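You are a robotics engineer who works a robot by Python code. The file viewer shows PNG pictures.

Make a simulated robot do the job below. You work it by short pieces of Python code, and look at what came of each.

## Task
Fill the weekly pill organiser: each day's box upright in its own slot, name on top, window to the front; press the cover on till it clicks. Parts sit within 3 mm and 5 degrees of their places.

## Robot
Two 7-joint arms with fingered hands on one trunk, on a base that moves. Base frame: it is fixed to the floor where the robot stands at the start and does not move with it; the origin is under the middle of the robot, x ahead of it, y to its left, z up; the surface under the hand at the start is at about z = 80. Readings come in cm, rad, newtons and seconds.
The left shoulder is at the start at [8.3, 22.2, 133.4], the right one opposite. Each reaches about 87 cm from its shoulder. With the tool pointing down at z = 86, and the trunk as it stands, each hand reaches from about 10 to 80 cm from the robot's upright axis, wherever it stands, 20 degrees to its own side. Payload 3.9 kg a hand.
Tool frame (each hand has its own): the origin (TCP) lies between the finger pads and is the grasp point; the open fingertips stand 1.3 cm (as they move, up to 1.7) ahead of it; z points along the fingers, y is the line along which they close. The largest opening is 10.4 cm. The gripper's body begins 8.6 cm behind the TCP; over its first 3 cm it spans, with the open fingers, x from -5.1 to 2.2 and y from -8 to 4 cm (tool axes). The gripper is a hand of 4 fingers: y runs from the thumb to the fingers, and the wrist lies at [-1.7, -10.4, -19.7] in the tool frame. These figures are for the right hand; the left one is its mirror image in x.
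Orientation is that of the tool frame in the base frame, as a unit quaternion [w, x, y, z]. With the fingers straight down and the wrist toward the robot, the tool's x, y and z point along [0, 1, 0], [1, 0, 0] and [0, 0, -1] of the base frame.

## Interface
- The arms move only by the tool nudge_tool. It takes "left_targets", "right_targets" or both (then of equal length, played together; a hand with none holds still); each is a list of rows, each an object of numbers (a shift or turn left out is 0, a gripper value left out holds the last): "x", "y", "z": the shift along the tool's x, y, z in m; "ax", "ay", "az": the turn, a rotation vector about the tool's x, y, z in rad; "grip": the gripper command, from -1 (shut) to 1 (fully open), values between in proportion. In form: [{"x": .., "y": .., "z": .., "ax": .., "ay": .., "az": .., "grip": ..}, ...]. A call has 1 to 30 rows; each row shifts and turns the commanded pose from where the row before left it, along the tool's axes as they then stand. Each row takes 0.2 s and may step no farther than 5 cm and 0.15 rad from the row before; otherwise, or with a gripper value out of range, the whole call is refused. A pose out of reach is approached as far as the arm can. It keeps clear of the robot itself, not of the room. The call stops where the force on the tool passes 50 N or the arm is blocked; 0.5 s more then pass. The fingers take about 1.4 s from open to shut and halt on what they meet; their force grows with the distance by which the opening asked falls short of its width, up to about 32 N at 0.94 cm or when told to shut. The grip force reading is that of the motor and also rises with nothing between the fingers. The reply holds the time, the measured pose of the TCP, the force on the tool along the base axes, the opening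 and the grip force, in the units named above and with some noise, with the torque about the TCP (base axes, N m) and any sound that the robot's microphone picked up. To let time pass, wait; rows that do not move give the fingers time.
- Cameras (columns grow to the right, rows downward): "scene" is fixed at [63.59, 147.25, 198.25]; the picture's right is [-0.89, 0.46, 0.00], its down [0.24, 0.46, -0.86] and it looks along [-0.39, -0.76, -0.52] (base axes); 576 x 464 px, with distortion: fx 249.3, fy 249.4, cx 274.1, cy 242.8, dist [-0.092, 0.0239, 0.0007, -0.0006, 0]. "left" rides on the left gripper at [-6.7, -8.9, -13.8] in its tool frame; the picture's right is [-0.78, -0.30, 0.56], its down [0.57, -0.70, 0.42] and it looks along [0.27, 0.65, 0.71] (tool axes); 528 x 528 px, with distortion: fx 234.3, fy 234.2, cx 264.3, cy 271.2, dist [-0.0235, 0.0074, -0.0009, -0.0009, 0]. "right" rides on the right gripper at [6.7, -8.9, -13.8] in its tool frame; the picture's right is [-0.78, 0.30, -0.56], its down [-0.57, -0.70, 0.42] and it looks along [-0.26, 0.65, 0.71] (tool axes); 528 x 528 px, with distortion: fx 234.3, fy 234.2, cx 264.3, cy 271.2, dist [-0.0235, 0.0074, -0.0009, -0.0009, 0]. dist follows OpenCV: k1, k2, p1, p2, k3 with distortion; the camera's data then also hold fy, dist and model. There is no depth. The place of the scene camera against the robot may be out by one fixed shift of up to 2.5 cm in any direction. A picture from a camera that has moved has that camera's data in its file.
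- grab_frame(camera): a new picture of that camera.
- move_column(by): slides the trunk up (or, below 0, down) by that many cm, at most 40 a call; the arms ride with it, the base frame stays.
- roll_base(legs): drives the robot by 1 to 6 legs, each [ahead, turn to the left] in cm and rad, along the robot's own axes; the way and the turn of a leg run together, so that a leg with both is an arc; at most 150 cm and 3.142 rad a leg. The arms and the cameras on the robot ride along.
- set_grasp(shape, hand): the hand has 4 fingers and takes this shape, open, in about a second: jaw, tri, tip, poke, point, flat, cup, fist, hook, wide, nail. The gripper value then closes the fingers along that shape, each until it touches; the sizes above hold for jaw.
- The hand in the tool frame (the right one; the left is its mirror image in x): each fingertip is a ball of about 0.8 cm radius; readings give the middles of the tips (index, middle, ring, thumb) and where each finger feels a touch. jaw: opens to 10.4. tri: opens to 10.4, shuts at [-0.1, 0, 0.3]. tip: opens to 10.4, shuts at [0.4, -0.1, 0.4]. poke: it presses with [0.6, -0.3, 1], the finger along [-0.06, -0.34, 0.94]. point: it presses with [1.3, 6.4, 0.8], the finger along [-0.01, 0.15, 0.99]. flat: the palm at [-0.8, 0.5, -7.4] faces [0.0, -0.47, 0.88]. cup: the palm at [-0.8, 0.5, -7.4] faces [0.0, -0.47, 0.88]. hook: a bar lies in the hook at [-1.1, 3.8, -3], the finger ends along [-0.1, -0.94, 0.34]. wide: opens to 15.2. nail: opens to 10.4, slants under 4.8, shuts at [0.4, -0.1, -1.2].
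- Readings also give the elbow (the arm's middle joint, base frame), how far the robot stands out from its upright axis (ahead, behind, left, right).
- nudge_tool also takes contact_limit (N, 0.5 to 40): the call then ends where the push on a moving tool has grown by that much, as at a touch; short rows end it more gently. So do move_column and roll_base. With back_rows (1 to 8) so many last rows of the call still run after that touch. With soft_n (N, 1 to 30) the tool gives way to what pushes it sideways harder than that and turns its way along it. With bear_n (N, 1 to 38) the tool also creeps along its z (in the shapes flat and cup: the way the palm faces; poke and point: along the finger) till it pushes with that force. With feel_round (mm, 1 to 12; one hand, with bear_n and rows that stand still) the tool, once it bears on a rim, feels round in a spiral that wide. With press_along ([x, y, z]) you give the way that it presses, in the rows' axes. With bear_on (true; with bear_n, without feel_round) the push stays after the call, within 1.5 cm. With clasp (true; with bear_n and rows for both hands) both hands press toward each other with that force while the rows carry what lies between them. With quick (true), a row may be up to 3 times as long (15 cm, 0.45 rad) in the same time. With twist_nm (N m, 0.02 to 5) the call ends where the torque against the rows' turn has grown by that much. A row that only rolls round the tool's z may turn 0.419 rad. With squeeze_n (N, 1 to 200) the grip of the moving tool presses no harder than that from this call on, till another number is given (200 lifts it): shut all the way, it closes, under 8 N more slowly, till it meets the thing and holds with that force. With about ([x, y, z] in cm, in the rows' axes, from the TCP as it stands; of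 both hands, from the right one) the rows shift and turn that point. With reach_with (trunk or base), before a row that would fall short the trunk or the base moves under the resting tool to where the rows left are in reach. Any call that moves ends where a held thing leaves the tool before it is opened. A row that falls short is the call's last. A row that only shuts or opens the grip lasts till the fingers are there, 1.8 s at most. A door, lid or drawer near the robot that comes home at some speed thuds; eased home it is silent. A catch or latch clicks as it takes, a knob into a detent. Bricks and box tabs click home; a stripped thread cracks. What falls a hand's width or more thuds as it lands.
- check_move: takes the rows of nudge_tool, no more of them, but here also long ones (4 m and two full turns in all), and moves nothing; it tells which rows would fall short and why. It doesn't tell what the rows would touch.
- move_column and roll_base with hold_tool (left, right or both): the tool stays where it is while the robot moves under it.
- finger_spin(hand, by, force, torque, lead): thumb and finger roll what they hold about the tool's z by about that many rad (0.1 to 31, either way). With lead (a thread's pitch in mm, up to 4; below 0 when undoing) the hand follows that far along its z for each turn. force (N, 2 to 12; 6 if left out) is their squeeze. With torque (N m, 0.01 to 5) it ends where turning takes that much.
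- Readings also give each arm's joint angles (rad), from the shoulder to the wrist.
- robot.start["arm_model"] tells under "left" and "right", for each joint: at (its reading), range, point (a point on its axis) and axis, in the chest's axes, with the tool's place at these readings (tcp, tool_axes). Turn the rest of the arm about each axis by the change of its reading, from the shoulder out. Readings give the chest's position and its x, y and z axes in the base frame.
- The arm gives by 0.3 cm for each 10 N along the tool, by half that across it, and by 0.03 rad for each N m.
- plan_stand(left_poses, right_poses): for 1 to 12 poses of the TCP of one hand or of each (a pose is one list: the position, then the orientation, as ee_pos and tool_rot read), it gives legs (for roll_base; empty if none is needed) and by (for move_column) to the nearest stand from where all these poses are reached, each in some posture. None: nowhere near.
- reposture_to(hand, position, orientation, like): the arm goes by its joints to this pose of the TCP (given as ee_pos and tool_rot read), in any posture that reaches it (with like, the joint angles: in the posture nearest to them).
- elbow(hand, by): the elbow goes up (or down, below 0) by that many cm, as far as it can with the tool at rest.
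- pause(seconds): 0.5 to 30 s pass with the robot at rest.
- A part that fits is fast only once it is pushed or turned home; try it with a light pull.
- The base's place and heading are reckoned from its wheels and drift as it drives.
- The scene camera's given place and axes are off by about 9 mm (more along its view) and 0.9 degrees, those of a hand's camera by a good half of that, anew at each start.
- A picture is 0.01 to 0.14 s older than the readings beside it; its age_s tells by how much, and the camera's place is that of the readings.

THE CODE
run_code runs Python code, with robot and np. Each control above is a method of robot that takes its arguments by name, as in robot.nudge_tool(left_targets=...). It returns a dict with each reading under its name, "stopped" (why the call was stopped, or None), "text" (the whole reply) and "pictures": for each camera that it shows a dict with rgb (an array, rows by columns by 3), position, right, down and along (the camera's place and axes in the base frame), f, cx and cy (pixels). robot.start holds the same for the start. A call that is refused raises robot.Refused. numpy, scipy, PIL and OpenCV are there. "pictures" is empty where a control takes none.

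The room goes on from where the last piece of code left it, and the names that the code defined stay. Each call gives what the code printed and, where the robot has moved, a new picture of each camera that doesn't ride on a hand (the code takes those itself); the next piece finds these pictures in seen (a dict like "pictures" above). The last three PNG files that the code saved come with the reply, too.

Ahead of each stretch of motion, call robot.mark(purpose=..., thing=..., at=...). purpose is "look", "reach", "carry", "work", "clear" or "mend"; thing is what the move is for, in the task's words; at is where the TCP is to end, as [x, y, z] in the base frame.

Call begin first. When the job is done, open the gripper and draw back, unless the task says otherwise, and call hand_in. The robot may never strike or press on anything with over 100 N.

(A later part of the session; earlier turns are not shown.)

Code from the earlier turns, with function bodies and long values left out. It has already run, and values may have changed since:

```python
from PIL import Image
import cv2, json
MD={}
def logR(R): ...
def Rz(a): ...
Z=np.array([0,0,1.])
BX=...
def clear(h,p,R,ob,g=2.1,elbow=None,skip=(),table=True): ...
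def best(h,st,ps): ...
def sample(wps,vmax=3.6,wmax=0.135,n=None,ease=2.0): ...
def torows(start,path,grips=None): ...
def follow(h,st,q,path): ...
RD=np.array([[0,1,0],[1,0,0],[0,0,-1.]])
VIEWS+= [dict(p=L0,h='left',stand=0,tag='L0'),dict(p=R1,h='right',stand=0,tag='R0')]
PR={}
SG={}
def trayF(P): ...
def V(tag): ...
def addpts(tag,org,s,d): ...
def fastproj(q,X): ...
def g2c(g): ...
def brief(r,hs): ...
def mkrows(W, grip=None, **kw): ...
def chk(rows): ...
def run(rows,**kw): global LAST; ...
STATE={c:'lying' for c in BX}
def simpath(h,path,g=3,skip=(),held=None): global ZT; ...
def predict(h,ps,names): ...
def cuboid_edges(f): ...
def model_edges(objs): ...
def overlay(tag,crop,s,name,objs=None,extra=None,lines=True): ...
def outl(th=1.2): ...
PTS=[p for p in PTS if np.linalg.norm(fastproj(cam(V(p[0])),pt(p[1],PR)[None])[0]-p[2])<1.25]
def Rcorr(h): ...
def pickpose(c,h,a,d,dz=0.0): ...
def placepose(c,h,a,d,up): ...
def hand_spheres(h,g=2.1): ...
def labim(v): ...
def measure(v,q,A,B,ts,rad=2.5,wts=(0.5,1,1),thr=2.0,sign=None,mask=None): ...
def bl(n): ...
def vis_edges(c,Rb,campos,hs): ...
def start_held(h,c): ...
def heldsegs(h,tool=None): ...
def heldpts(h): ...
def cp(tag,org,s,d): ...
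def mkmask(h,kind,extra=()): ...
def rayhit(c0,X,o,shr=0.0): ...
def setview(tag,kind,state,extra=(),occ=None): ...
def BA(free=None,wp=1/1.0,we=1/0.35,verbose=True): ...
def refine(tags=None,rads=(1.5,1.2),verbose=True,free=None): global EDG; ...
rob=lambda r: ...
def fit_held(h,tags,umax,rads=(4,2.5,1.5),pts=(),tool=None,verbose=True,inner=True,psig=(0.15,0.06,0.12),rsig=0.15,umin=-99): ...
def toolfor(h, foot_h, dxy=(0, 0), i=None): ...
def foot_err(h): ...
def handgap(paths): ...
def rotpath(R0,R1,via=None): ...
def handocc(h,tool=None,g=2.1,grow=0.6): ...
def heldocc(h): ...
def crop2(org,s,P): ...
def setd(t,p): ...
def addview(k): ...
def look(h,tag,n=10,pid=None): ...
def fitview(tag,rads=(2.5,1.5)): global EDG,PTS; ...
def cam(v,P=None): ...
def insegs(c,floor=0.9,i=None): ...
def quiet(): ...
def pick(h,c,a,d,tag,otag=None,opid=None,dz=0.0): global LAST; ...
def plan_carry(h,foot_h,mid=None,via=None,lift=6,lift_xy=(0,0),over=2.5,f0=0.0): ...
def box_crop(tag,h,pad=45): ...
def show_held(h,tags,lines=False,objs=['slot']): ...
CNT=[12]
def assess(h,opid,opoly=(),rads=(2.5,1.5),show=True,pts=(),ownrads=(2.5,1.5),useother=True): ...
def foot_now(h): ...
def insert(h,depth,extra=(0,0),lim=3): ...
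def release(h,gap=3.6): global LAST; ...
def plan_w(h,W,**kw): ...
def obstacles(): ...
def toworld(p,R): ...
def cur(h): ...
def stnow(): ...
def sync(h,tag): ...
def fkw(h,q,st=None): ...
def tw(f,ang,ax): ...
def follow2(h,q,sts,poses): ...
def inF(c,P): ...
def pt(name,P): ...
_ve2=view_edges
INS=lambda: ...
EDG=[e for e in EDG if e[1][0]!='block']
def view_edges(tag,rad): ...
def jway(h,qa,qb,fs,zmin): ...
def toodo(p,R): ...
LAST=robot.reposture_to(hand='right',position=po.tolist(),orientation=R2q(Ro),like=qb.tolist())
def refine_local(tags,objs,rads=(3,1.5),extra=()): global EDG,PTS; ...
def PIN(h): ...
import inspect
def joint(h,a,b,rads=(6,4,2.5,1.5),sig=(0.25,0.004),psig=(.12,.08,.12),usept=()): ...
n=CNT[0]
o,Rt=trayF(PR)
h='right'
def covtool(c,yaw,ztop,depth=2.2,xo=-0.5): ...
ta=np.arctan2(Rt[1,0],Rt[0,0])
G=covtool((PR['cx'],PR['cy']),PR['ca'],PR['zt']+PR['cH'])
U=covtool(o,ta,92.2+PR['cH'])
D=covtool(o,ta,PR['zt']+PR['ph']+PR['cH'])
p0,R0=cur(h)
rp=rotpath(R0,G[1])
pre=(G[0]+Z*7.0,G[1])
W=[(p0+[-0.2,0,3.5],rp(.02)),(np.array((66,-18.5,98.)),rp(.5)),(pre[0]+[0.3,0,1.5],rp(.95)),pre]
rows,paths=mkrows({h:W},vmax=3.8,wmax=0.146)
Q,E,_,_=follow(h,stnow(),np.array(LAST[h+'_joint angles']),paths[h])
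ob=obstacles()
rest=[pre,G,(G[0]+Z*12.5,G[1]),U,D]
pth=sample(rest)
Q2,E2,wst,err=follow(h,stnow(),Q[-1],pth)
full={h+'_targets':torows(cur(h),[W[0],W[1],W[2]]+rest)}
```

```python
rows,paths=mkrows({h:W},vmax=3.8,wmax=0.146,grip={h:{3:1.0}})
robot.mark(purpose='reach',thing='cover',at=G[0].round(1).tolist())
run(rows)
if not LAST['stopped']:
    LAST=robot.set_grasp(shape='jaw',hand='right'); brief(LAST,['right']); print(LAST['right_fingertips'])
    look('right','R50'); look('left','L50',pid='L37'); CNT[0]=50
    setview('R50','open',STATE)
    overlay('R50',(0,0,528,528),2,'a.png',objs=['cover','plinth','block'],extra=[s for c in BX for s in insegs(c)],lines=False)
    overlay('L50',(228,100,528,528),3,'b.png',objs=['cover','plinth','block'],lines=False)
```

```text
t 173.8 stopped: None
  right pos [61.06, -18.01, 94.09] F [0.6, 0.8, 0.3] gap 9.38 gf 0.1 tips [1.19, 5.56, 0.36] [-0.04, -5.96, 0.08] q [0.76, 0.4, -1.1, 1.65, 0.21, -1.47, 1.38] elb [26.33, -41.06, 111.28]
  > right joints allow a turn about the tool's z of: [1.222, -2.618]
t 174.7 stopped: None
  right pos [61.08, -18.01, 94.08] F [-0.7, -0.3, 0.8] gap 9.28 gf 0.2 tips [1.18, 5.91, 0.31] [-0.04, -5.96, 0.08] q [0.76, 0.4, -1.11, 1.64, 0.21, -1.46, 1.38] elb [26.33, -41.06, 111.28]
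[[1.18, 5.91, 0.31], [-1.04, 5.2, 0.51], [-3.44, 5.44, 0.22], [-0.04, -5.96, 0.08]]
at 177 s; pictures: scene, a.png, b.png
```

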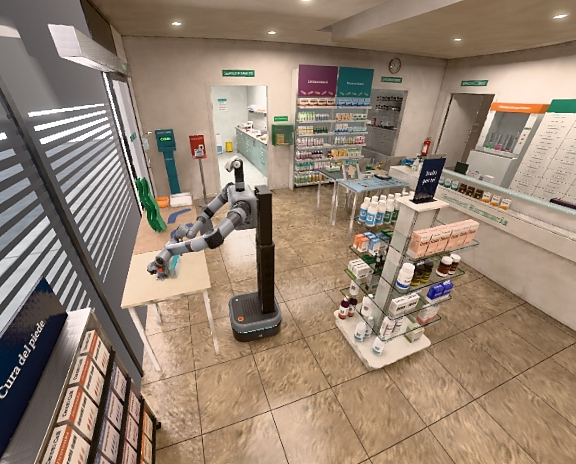

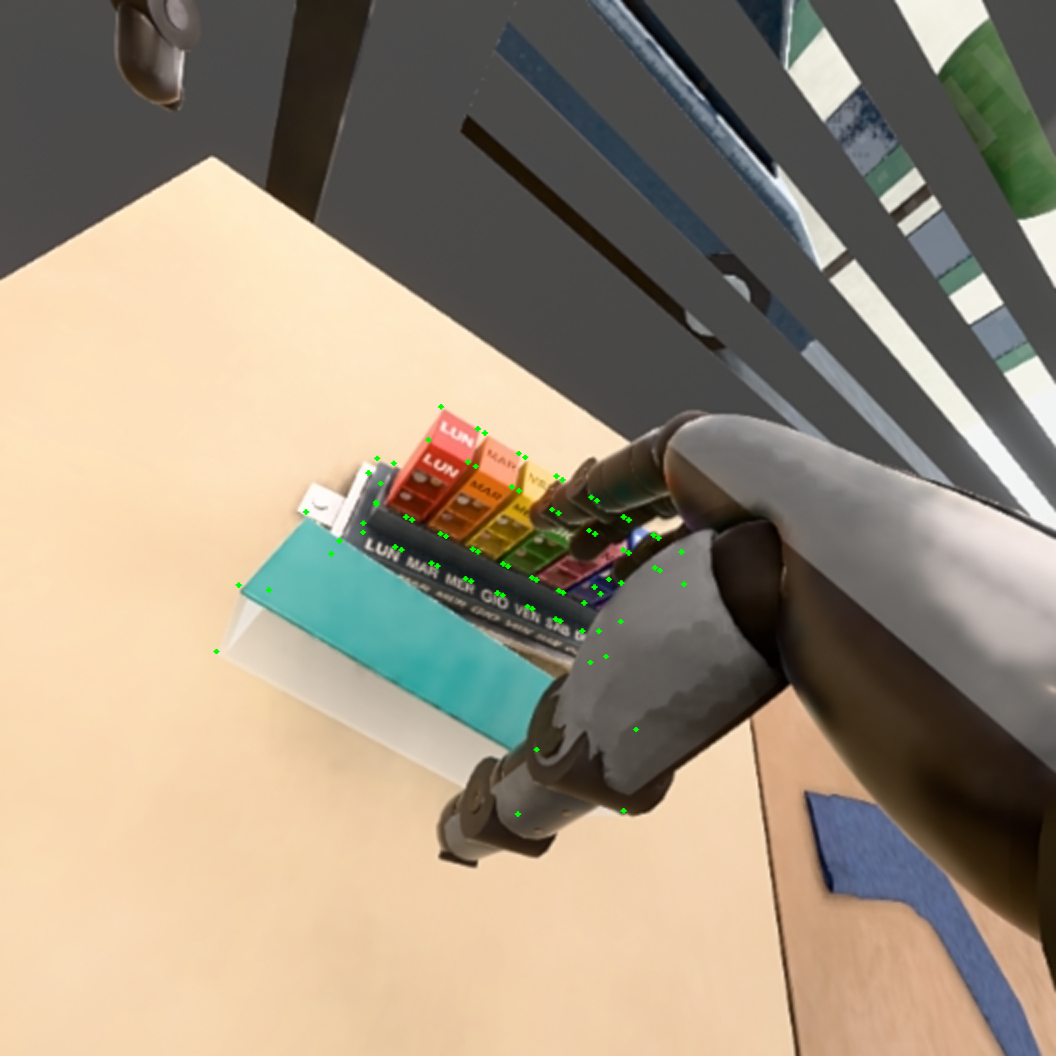

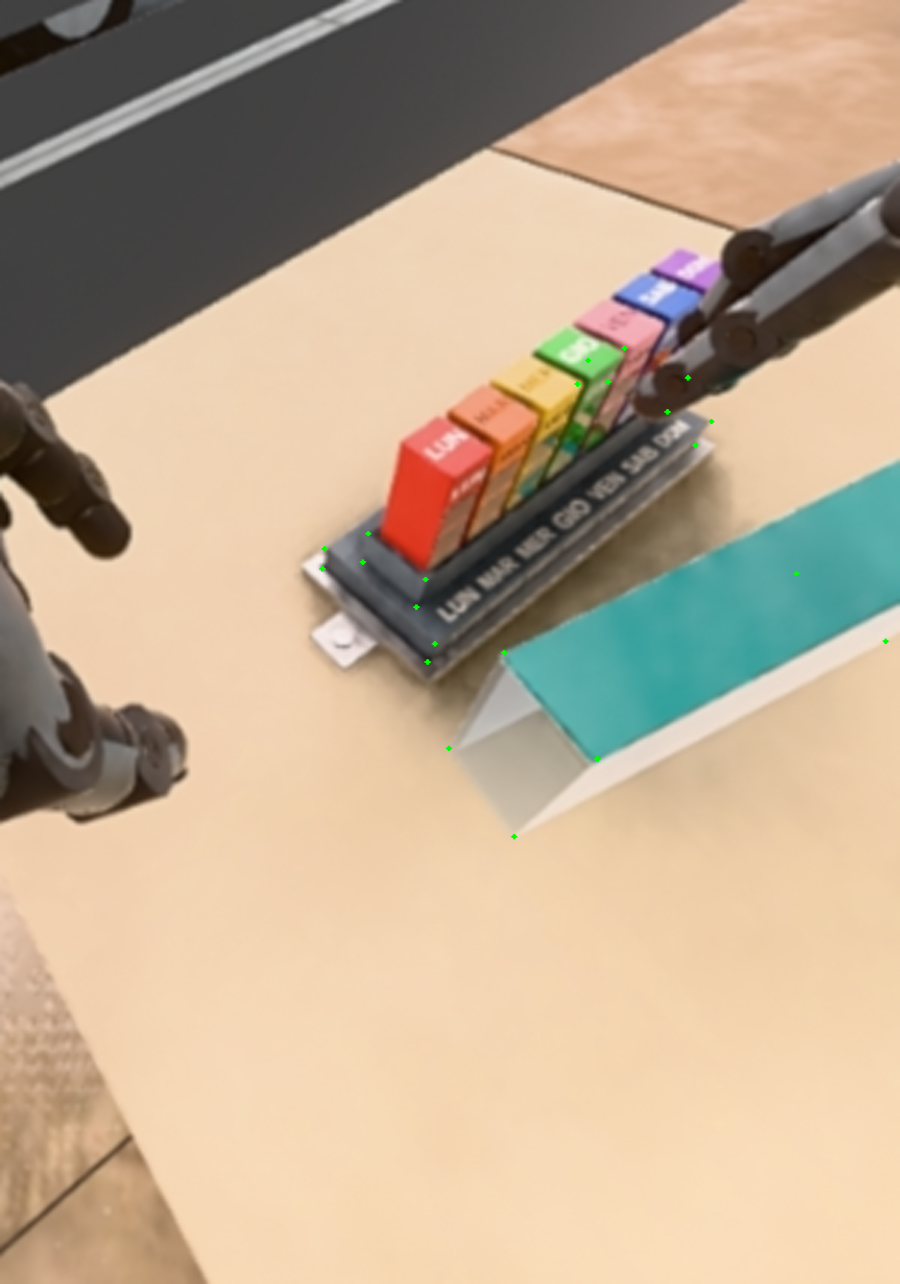

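```python
def loose(tag,s=(0.25,0.004)):
    for i in range(6): SG[f'v{tag}_{i}']=(0.0,s[0] if i<3 else s[1])
loose('R50'); fitview('R50',(6,4,2.5,1.5)); sync('right','R50')
overlay('R50',(100,190,330,420),5,'a.png',objs=['cover','plinth','block'],extra=[s for c in BX for s in insegs(c)],lines=False)
# which views show the right end of the cover
for v in VIEWS:
    if v['h'] in('left','right'):
        try: q=cam(v)
        except Exception: continue
        X=np.array([pt(('cover',a,-1,z),PR) for a in(-1,1) for z in(0,1)]); d=(X-q['position'])@q['along']; uv=fastproj(q,X)
        if d.min()>4 and uv.min()>3 and uv.max()<525: print(v['tag'],v['stand'],d.round(0),uv.round(0).tolist())
```

```text
R50 edges 105 view corr [ 0.242  0.129 -0.214 -0.002 -0.002 -0.   ]
R0 0 [42. 36. 45. 39.] [[116.0, 295.0], [122.0, 274.0], [136.0, 284.0], [145.0, 263.0]]
R10 1 [30. 24. 32. 25.] [[52.0, 311.0], [4.0, 265.0], [87.0, 300.0], [51.0, 254.0]]
R37 4 [29. 30. 33. 34.] [[127.0, 80.0], [199.0, 90.0], [140.0, 108.0], [204.0, 115.0]]
R38 4 [20. 13. 21. 14.] [[112.0, 438.0], [33.0, 437.0], [88.0, 406.0], [3.0, 389.0]]
R50 4 [28. 21. 30. 24.] [[260.0, 409.0], [314.0, 408.0], [269.0, 377.0], [320.0, 367.0]]
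at 177 s; pictures: a.png
```

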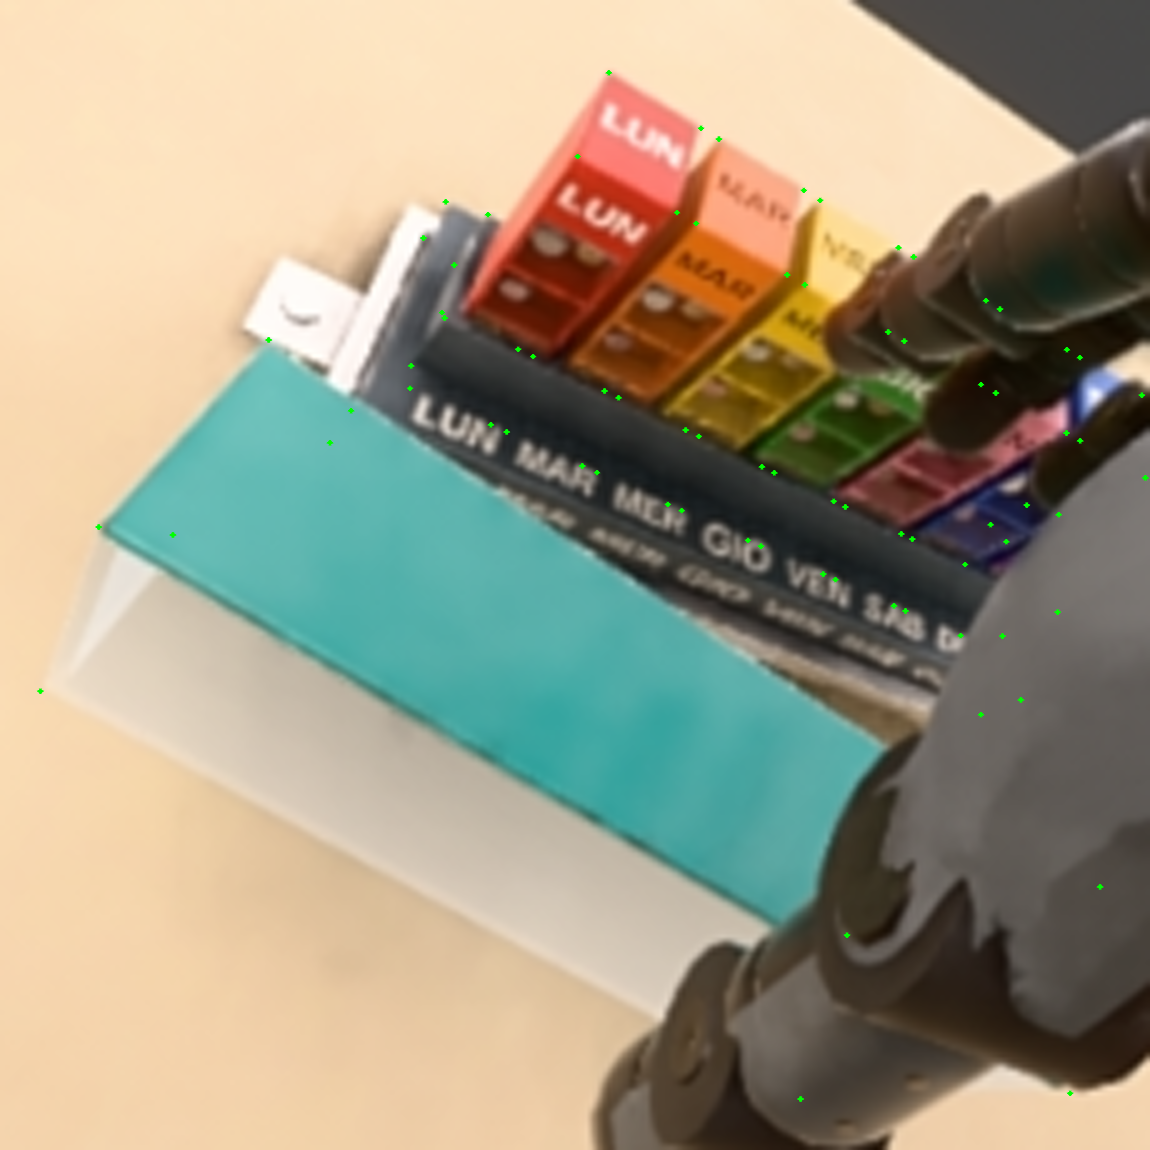

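```python
overlay('R38',(0,200,180,480),4,'a.png',objs=['cover','plinth','block'],lines=False)
overlay('R37',(100,50,260,200),6,'b.png',objs=['cover','plinth','block'],lines=False)
overlay('R43',(0,100,230,528),3,'c.png',objs=['cover','plinth','block'],lines=False)
print([(e[0],e[1],e[2],len(e[3])) for e in EDG if e[1][0]=='cover' and e[1][2]==-1 and e[2][2]==-1])
```

```text
[('L13', ('cover', -1, -1, 1), ('cover', 1, -1, 1), 54), ('L18', ('cover', -1, -1, 1), ('cover', 1, -1, 1), 45), ('L19', ('cover', -1, -1, 1), ('cover', 1, -1, 1), 47)]
at 177 s; pictures: a.png, b.png, c.png
```

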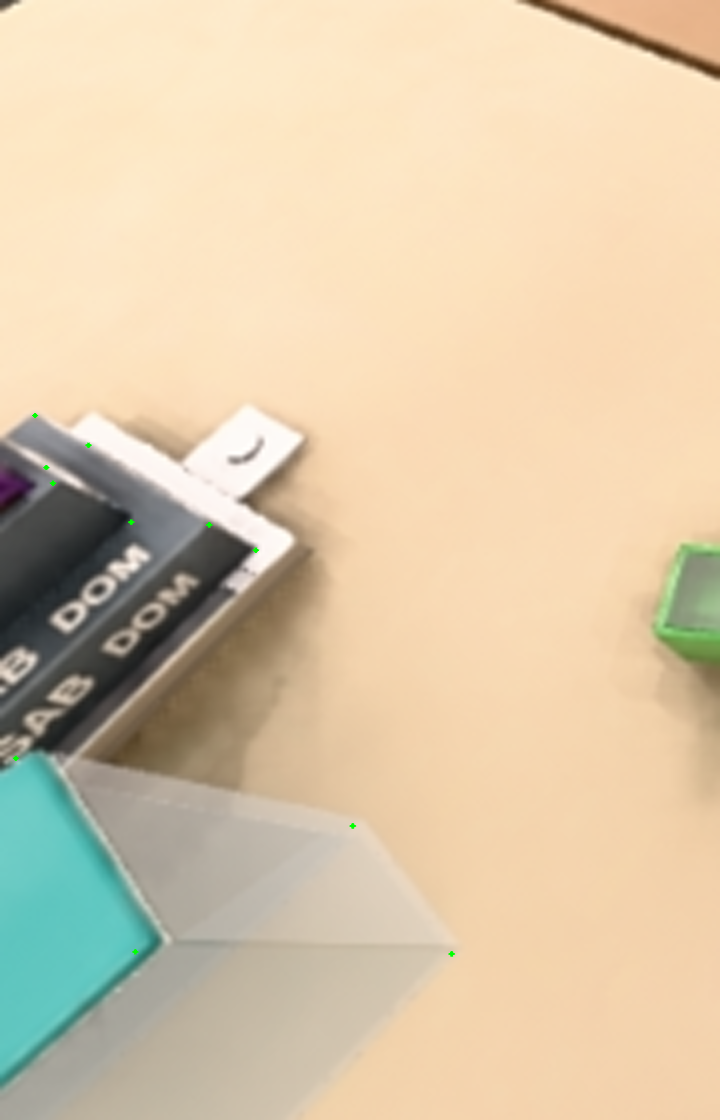

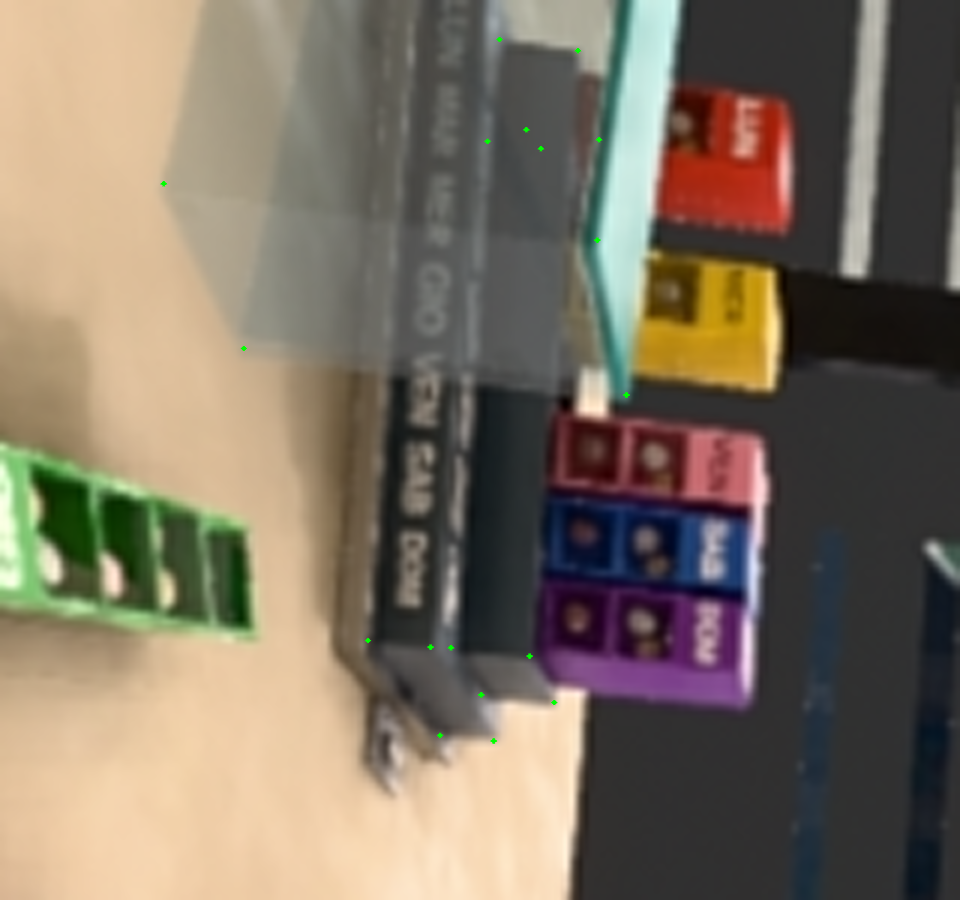

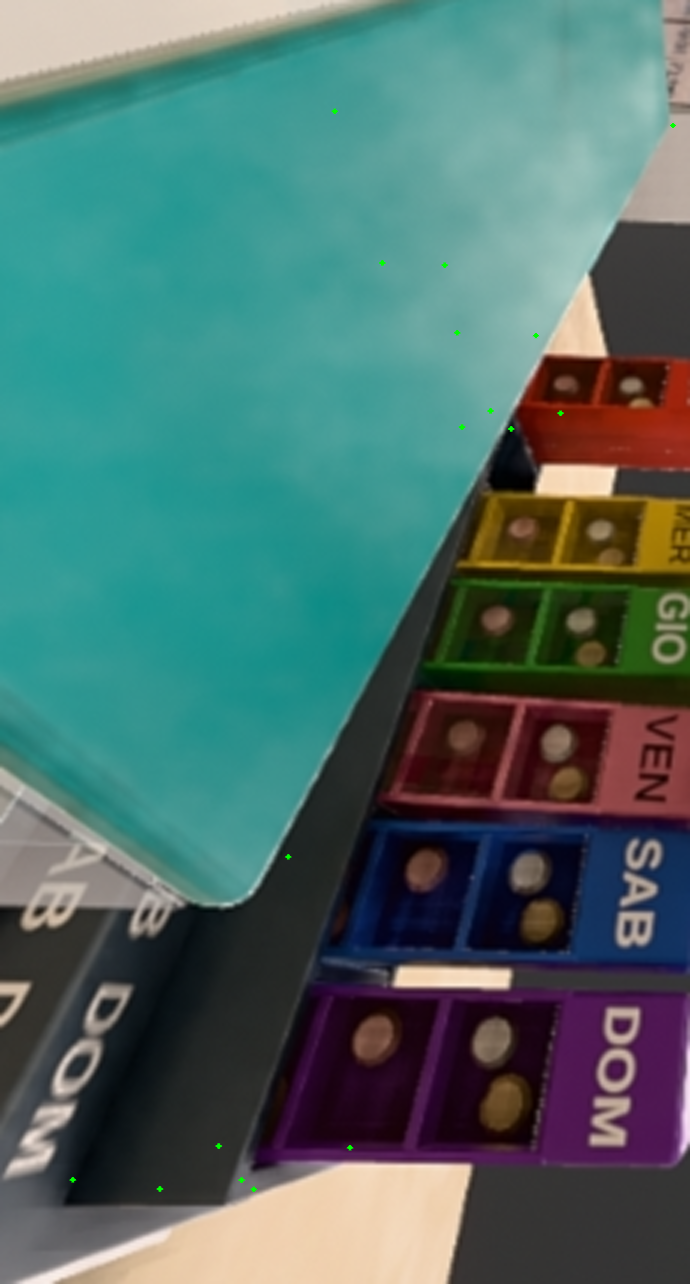

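```python
addpts('R38',(0,200),4,{('cover',-1,-1,0):(459,946),('cover',1,-1,0):(360,820)})
addpts('R37',(100,50),6,{('cover',-1,-1,0):(162,186),('cover',1,-1,0):(241,352)})
addpts('R50',(100,190),5,{('cover',-1,1,0):(43,689)})
E0,P0=EDG,PTS
SG['cL']=(19.17,0.04); PR['cL']=19.17; PR['cx']-=0.08*np.sin(0.35); PR['cy']-=0.08*np.cos(0.35)
EDG=[e for e in E0 if e[1][0]=='cover' and V(e[0])['stand']==4]; PTS=[p for p in P0 if p[1][0]=='cover' and V(p[0])['stand']==4]
print(set(e[0] for e in EDG),len(PTS))
try: BA(free=['cx','cy','ca','cW','cL','cH'])
finally: EDG,PTS=E0,P0
overlay('R38',(0,360,140,480),6,'a.png',objs=['cover'],lines=True)
overlay('L50',(360,290,528,400),6,'b.png',objs=['cover'],lines=True)
overlay('R50',(100,240,330,420),5,'c.png',objs=['cover'],lines=True)
```

```text
{'R47', 'R41', 'L37', 'R50', 'R40', 'R37'} 9
{'R47': (23, 0.17), 'R41': (128, 0.23), 'L37': (47, 0.19), 'R50': (58, 0.19), 'R40': (177, 0.2), 'R37': (38, 0.38)}
cx=60.728(0.025) cy=-18.626(0.018) ca=-0.349(0.001) cW=3.955(0.049) cL=19.169(0.031) cH=8.975(0.009)
at 177 s; pictures: a.png, b.png, c.png
```

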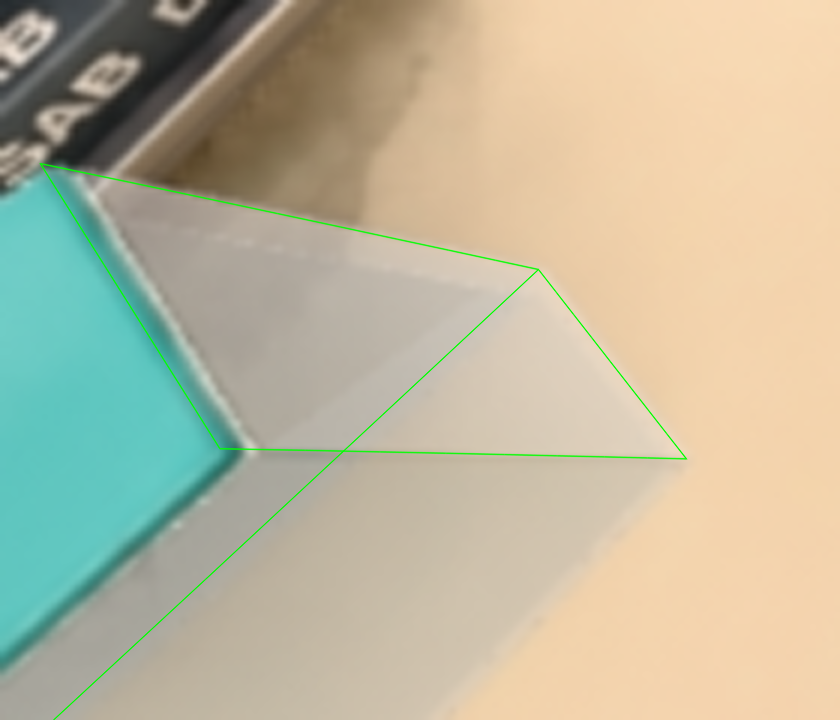

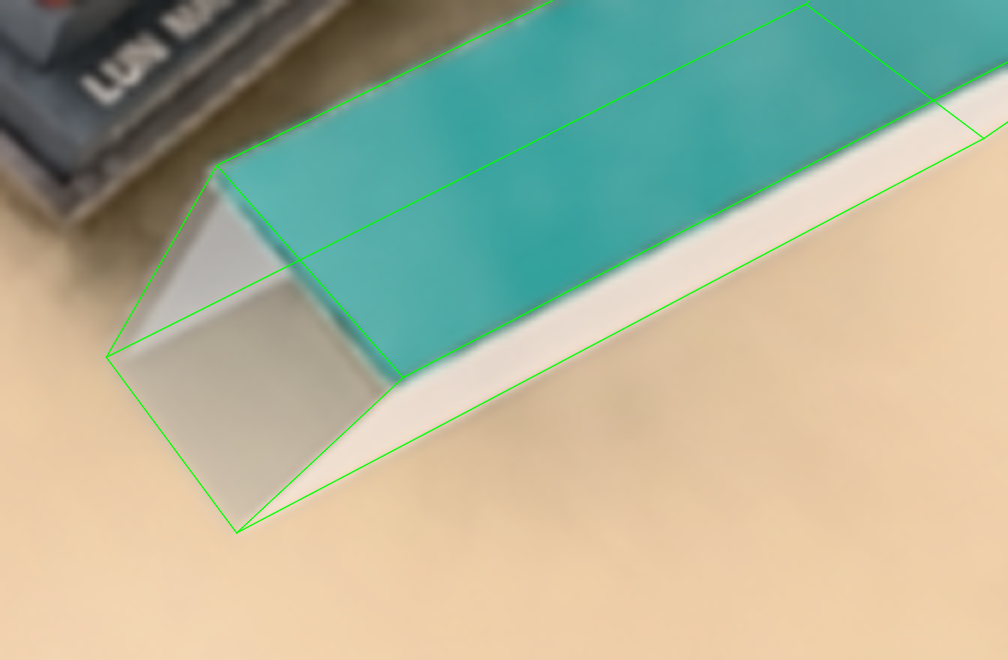

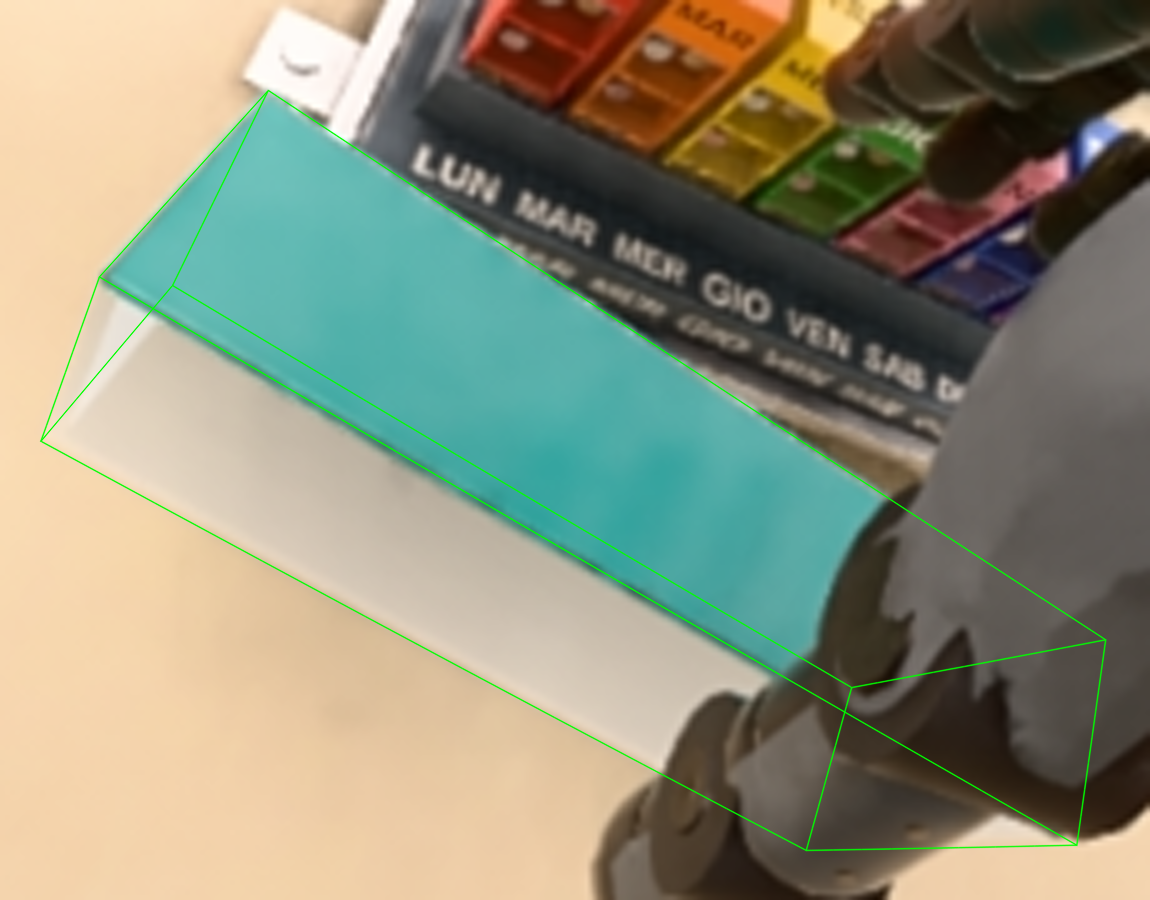

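```python
h='right'
def covtool(c,yaw,ztop,depth=2.2,xo=-0.5,yo=-0.12):
    R=Rz(yaw)@RD; return np.array([c[0],c[1],ztop-depth])-R[:,0]*xo-R[:,1]*yo,R
G=covtool((PR['cx'],PR['cy']),PR['ca'],PR['zt']+PR['cH'])
print(cur(h)[0].round(2),G[0].round(2))
rows,paths=mkrows({h:[(G[0]+Z*4,G[1]),G]},vmax=2.0,wmax=0.08,grip={h:{0:g2c(6.2)}})
if chk(rows):
    robot.mark(purpose='reach',thing='cover',at=G[0].round(1).tolist())
    run(rows,contact_limit=4); print(LAST['right_fingertips'])
    if not LAST['stopped']:
        LAST=robot.nudge_tool(right_targets=[{'grip':-1}],squeeze_n=22); brief(LAST,[h]); print(LAST['right_fingertips'])
        look('right','R51'); look('left','L51',pid='L37'); CNT[0]=51
        for i in range(6): PR[f'vR51_{i}']=PR[f'vR50_{i}']
        overlay('R51',(0,130,400,528),3,'a.png',objs=['cover','plinth','block'],extra=[s for c in BX for s in insegs(c)],lines=False)
        overlay('L51',(320,160,528,400),5,'b.png',objs=['cover','plinth','block'],lines=False)
```

```text
[ 60.86 -18.03  93.87] [ 61.01 -18.2   86.9 ]
CHECK 6 rows: every row is in reach
t 182.1 stopped: None
  right pos [61.26, -18.23, 87.19] F [0.4, 0.3, -0.4] gap 6.37 gf 0.1 tips [1.04, 3.87, 0.43] [0.1, -4.07, 0.29] q [0.71, 0.36, -1.18, 1.48, 0.15, -1.3, 1.44] elb [25.57, -40.3, 109.93]
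  > right joints allow a turn about the tool's z of: [1.222, -2.269]
[[1.04, 3.87, 0.43], [-1.08, 3.99, 0.44], [-3.31, 3.9, 0.12], [0.1, -4.07, 0.29]]
t 183.8 stopped: None
  right pos [61.27, -18.23, 87.21] F [0.1, 0.2, 0.5] gap 3.42 gf 22.1 tips [0.86, 2.45, 0.4] [0.0, -2.77, 0.35] q [0.71, 0.36, -1.18, 1.49, 0.15, -1.3, 1.44] elb [25.44, -40.31, 110.05]
  > left_mean force: [-0.2, 0.1, 0.04]
  > right_mean force: [0.14, 0.01, 0.17]
  > right_touch: [[0.92, 1.96, 0.28], [-1.16, 1.8, 0.37], [-3.08, 1.71, 0.12], [0.05, -2.22, 0.25]]
  > right joints allow a turn about the tool's z of: [1.222, -2.269]
[[0.86, 2.45, 0.4], [-1.04, 2.41, 0.4], [-3.11, 2.38, 0.09], [0.0, -2.77, 0.35]]
at 184 s; pictures: scene, a.png, b.png
```

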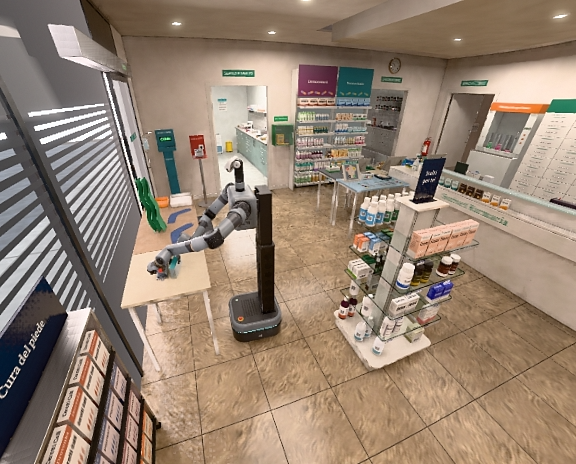

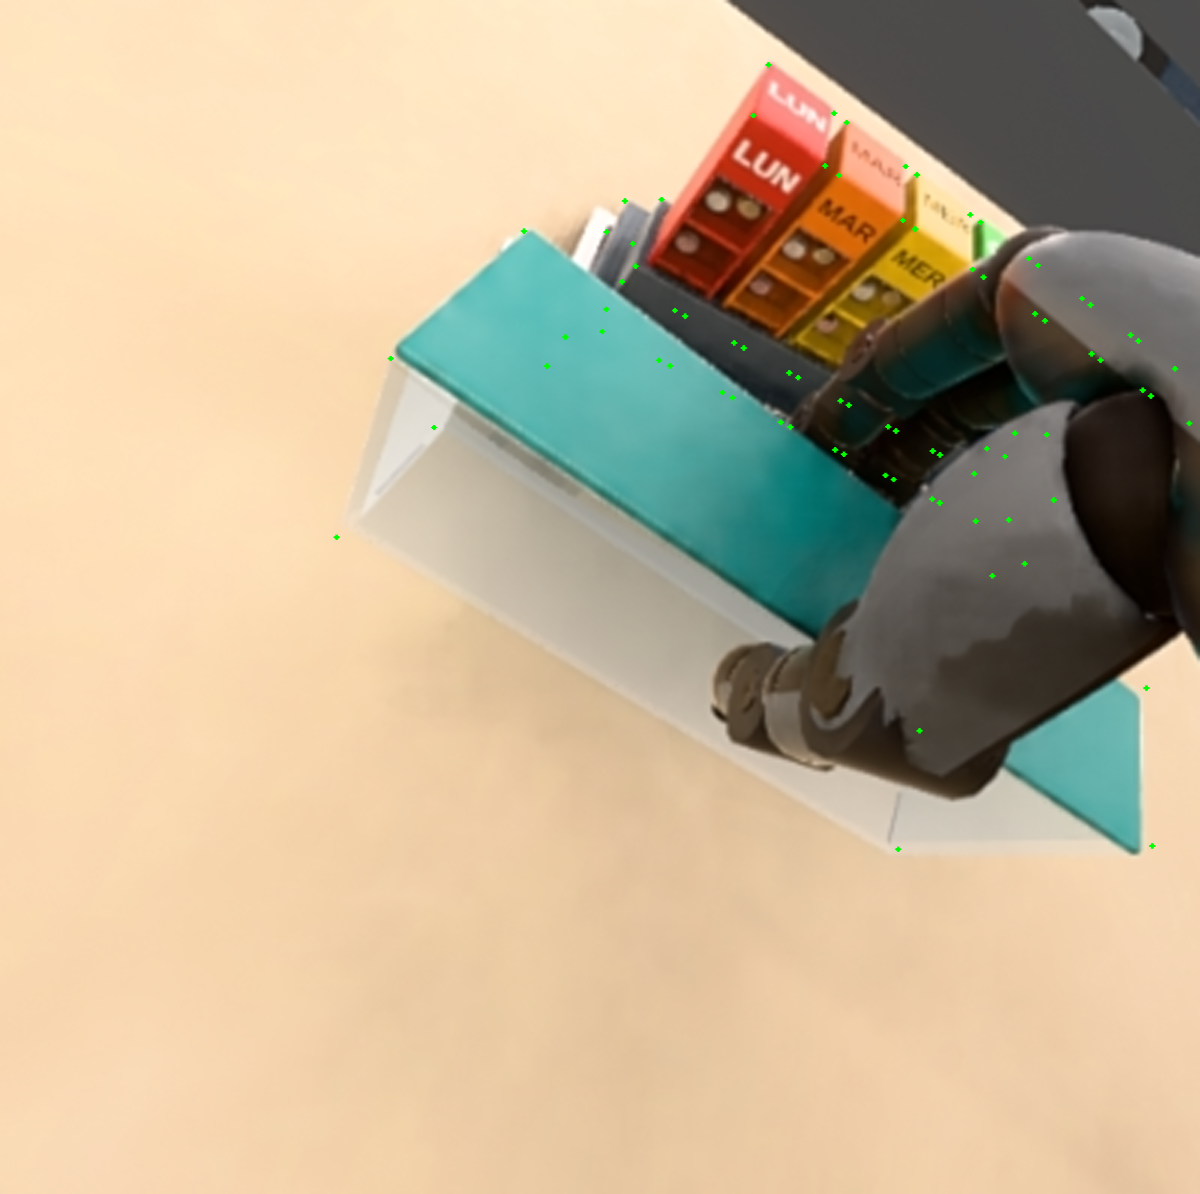

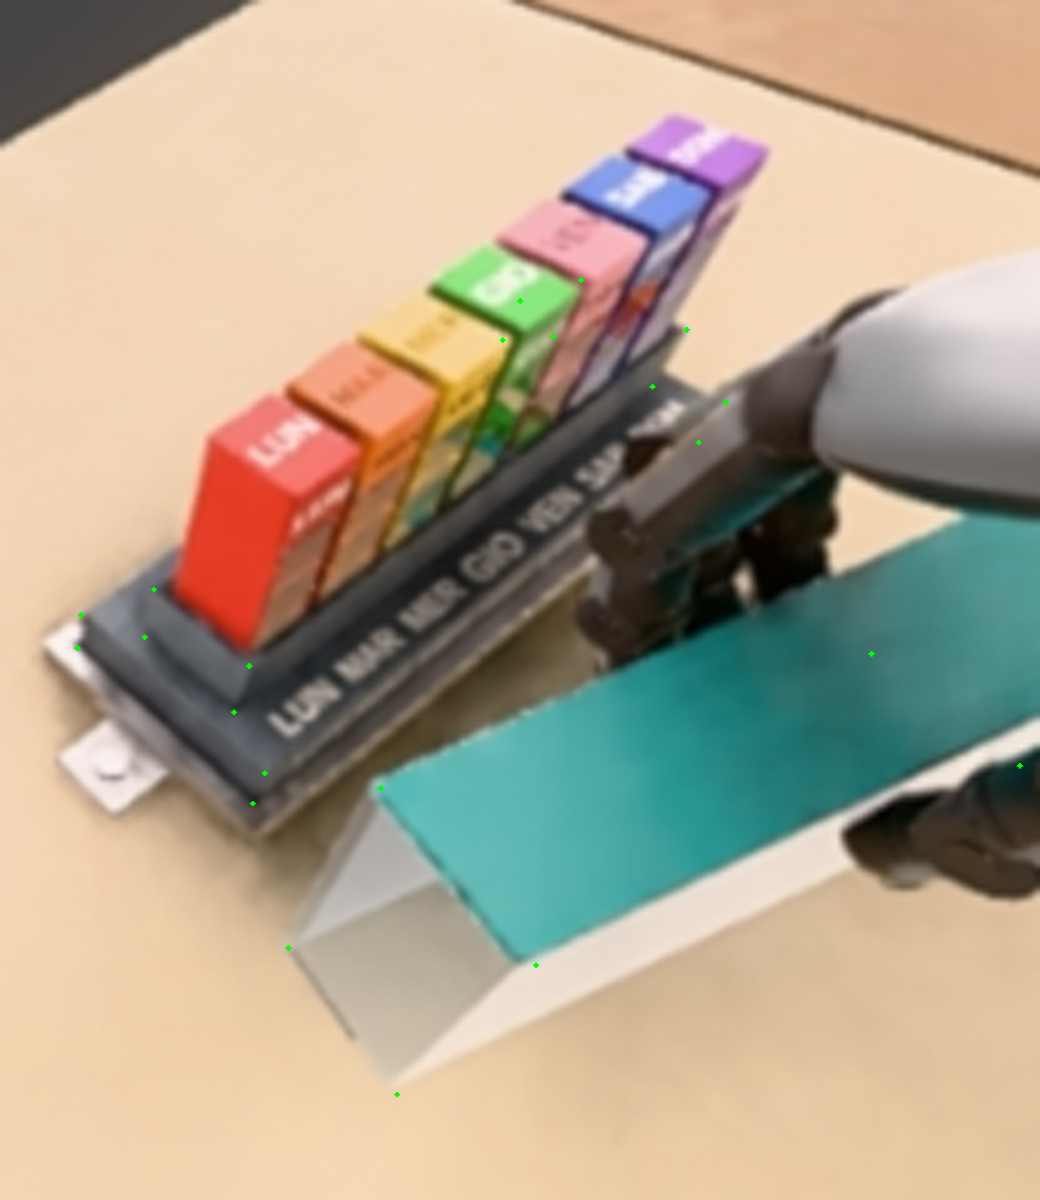

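```python
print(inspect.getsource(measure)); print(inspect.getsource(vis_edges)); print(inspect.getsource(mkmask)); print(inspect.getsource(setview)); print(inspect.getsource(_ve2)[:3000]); print(PR['biasleft'],PR['biasright'])
def crop(tag,box,s,name,gain=1.0):
    im=V(tag)['p']['rgb'][box[1]:box[3],box[0]:box[2]].astype(np.float32)
    im=cv2.resize(im,None,fx=s,fy=s,interpolation=cv2.INTER_CUBIC)
    if gain!=1: m=cv2.GaussianBlur(im,(0,0),12*s); im=m+(im-m)*gain; im=im-40
    Image.fromarray(np.clip(im,0,255).astype(np.uint8)).save(name)
crop('R51',(100,195,230,340),7,'a.png',2.5); crop('R51',(260,340,400,430),7,'b.png',2.5); crop('L51',(365,300,460,390),10,'c.png',2.5)
```

```text
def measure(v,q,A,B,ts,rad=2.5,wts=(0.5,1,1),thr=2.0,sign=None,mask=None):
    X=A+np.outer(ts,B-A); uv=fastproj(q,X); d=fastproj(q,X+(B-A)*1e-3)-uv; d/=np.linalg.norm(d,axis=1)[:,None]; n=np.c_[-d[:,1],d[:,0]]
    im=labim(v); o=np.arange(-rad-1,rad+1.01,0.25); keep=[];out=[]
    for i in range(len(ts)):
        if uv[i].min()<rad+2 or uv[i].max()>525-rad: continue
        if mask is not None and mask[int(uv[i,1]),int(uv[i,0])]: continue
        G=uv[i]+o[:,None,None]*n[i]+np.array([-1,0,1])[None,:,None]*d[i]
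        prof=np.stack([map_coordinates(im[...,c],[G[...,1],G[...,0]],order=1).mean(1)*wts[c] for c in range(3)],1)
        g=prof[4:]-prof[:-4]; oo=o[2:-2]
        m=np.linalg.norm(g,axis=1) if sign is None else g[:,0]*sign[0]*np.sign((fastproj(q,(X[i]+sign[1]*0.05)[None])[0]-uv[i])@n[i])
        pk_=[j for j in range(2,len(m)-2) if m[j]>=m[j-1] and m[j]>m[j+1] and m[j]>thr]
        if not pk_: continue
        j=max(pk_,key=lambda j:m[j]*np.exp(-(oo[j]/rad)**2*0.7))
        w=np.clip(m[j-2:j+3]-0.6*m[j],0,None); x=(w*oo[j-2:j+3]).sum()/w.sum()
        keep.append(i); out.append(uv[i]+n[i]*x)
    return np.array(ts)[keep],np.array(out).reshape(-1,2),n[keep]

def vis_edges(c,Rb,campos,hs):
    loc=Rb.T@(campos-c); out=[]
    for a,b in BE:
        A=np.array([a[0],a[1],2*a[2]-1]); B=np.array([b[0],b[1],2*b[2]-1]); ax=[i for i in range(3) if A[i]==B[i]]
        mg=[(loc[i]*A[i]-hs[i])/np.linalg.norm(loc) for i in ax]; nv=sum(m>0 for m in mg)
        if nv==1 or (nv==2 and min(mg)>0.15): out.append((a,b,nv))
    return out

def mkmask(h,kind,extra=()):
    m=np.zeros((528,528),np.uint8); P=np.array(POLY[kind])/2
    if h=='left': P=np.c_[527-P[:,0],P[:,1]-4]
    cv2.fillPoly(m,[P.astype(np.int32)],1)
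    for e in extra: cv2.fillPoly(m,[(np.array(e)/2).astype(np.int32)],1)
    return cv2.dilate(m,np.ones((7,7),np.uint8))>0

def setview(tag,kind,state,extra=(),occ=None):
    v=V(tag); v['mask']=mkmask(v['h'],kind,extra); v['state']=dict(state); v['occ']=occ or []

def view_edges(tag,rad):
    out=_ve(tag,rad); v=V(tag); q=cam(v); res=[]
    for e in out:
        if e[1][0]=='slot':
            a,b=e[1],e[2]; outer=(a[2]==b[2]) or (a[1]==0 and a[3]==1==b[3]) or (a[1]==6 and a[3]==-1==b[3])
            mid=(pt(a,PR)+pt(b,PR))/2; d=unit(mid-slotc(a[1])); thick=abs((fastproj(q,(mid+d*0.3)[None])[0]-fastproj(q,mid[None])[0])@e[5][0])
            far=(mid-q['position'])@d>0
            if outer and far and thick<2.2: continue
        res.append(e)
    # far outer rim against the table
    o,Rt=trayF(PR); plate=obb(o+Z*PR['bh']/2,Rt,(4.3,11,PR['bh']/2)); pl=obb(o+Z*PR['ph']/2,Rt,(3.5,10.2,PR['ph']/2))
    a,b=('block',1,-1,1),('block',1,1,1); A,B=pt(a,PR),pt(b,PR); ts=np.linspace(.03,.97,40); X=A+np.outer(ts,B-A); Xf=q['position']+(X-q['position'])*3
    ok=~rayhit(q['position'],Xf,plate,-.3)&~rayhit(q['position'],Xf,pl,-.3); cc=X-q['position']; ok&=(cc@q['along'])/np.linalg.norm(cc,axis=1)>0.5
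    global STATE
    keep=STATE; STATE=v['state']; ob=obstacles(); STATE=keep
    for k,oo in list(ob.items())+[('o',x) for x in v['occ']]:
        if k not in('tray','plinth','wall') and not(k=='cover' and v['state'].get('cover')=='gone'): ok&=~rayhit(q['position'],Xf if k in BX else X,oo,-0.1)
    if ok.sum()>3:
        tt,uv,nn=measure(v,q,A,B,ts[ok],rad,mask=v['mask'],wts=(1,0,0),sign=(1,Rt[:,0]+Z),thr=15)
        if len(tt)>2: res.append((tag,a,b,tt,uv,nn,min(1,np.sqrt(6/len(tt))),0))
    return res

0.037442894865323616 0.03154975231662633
at 184 s; pictures: a.png, b.png, c.png
```

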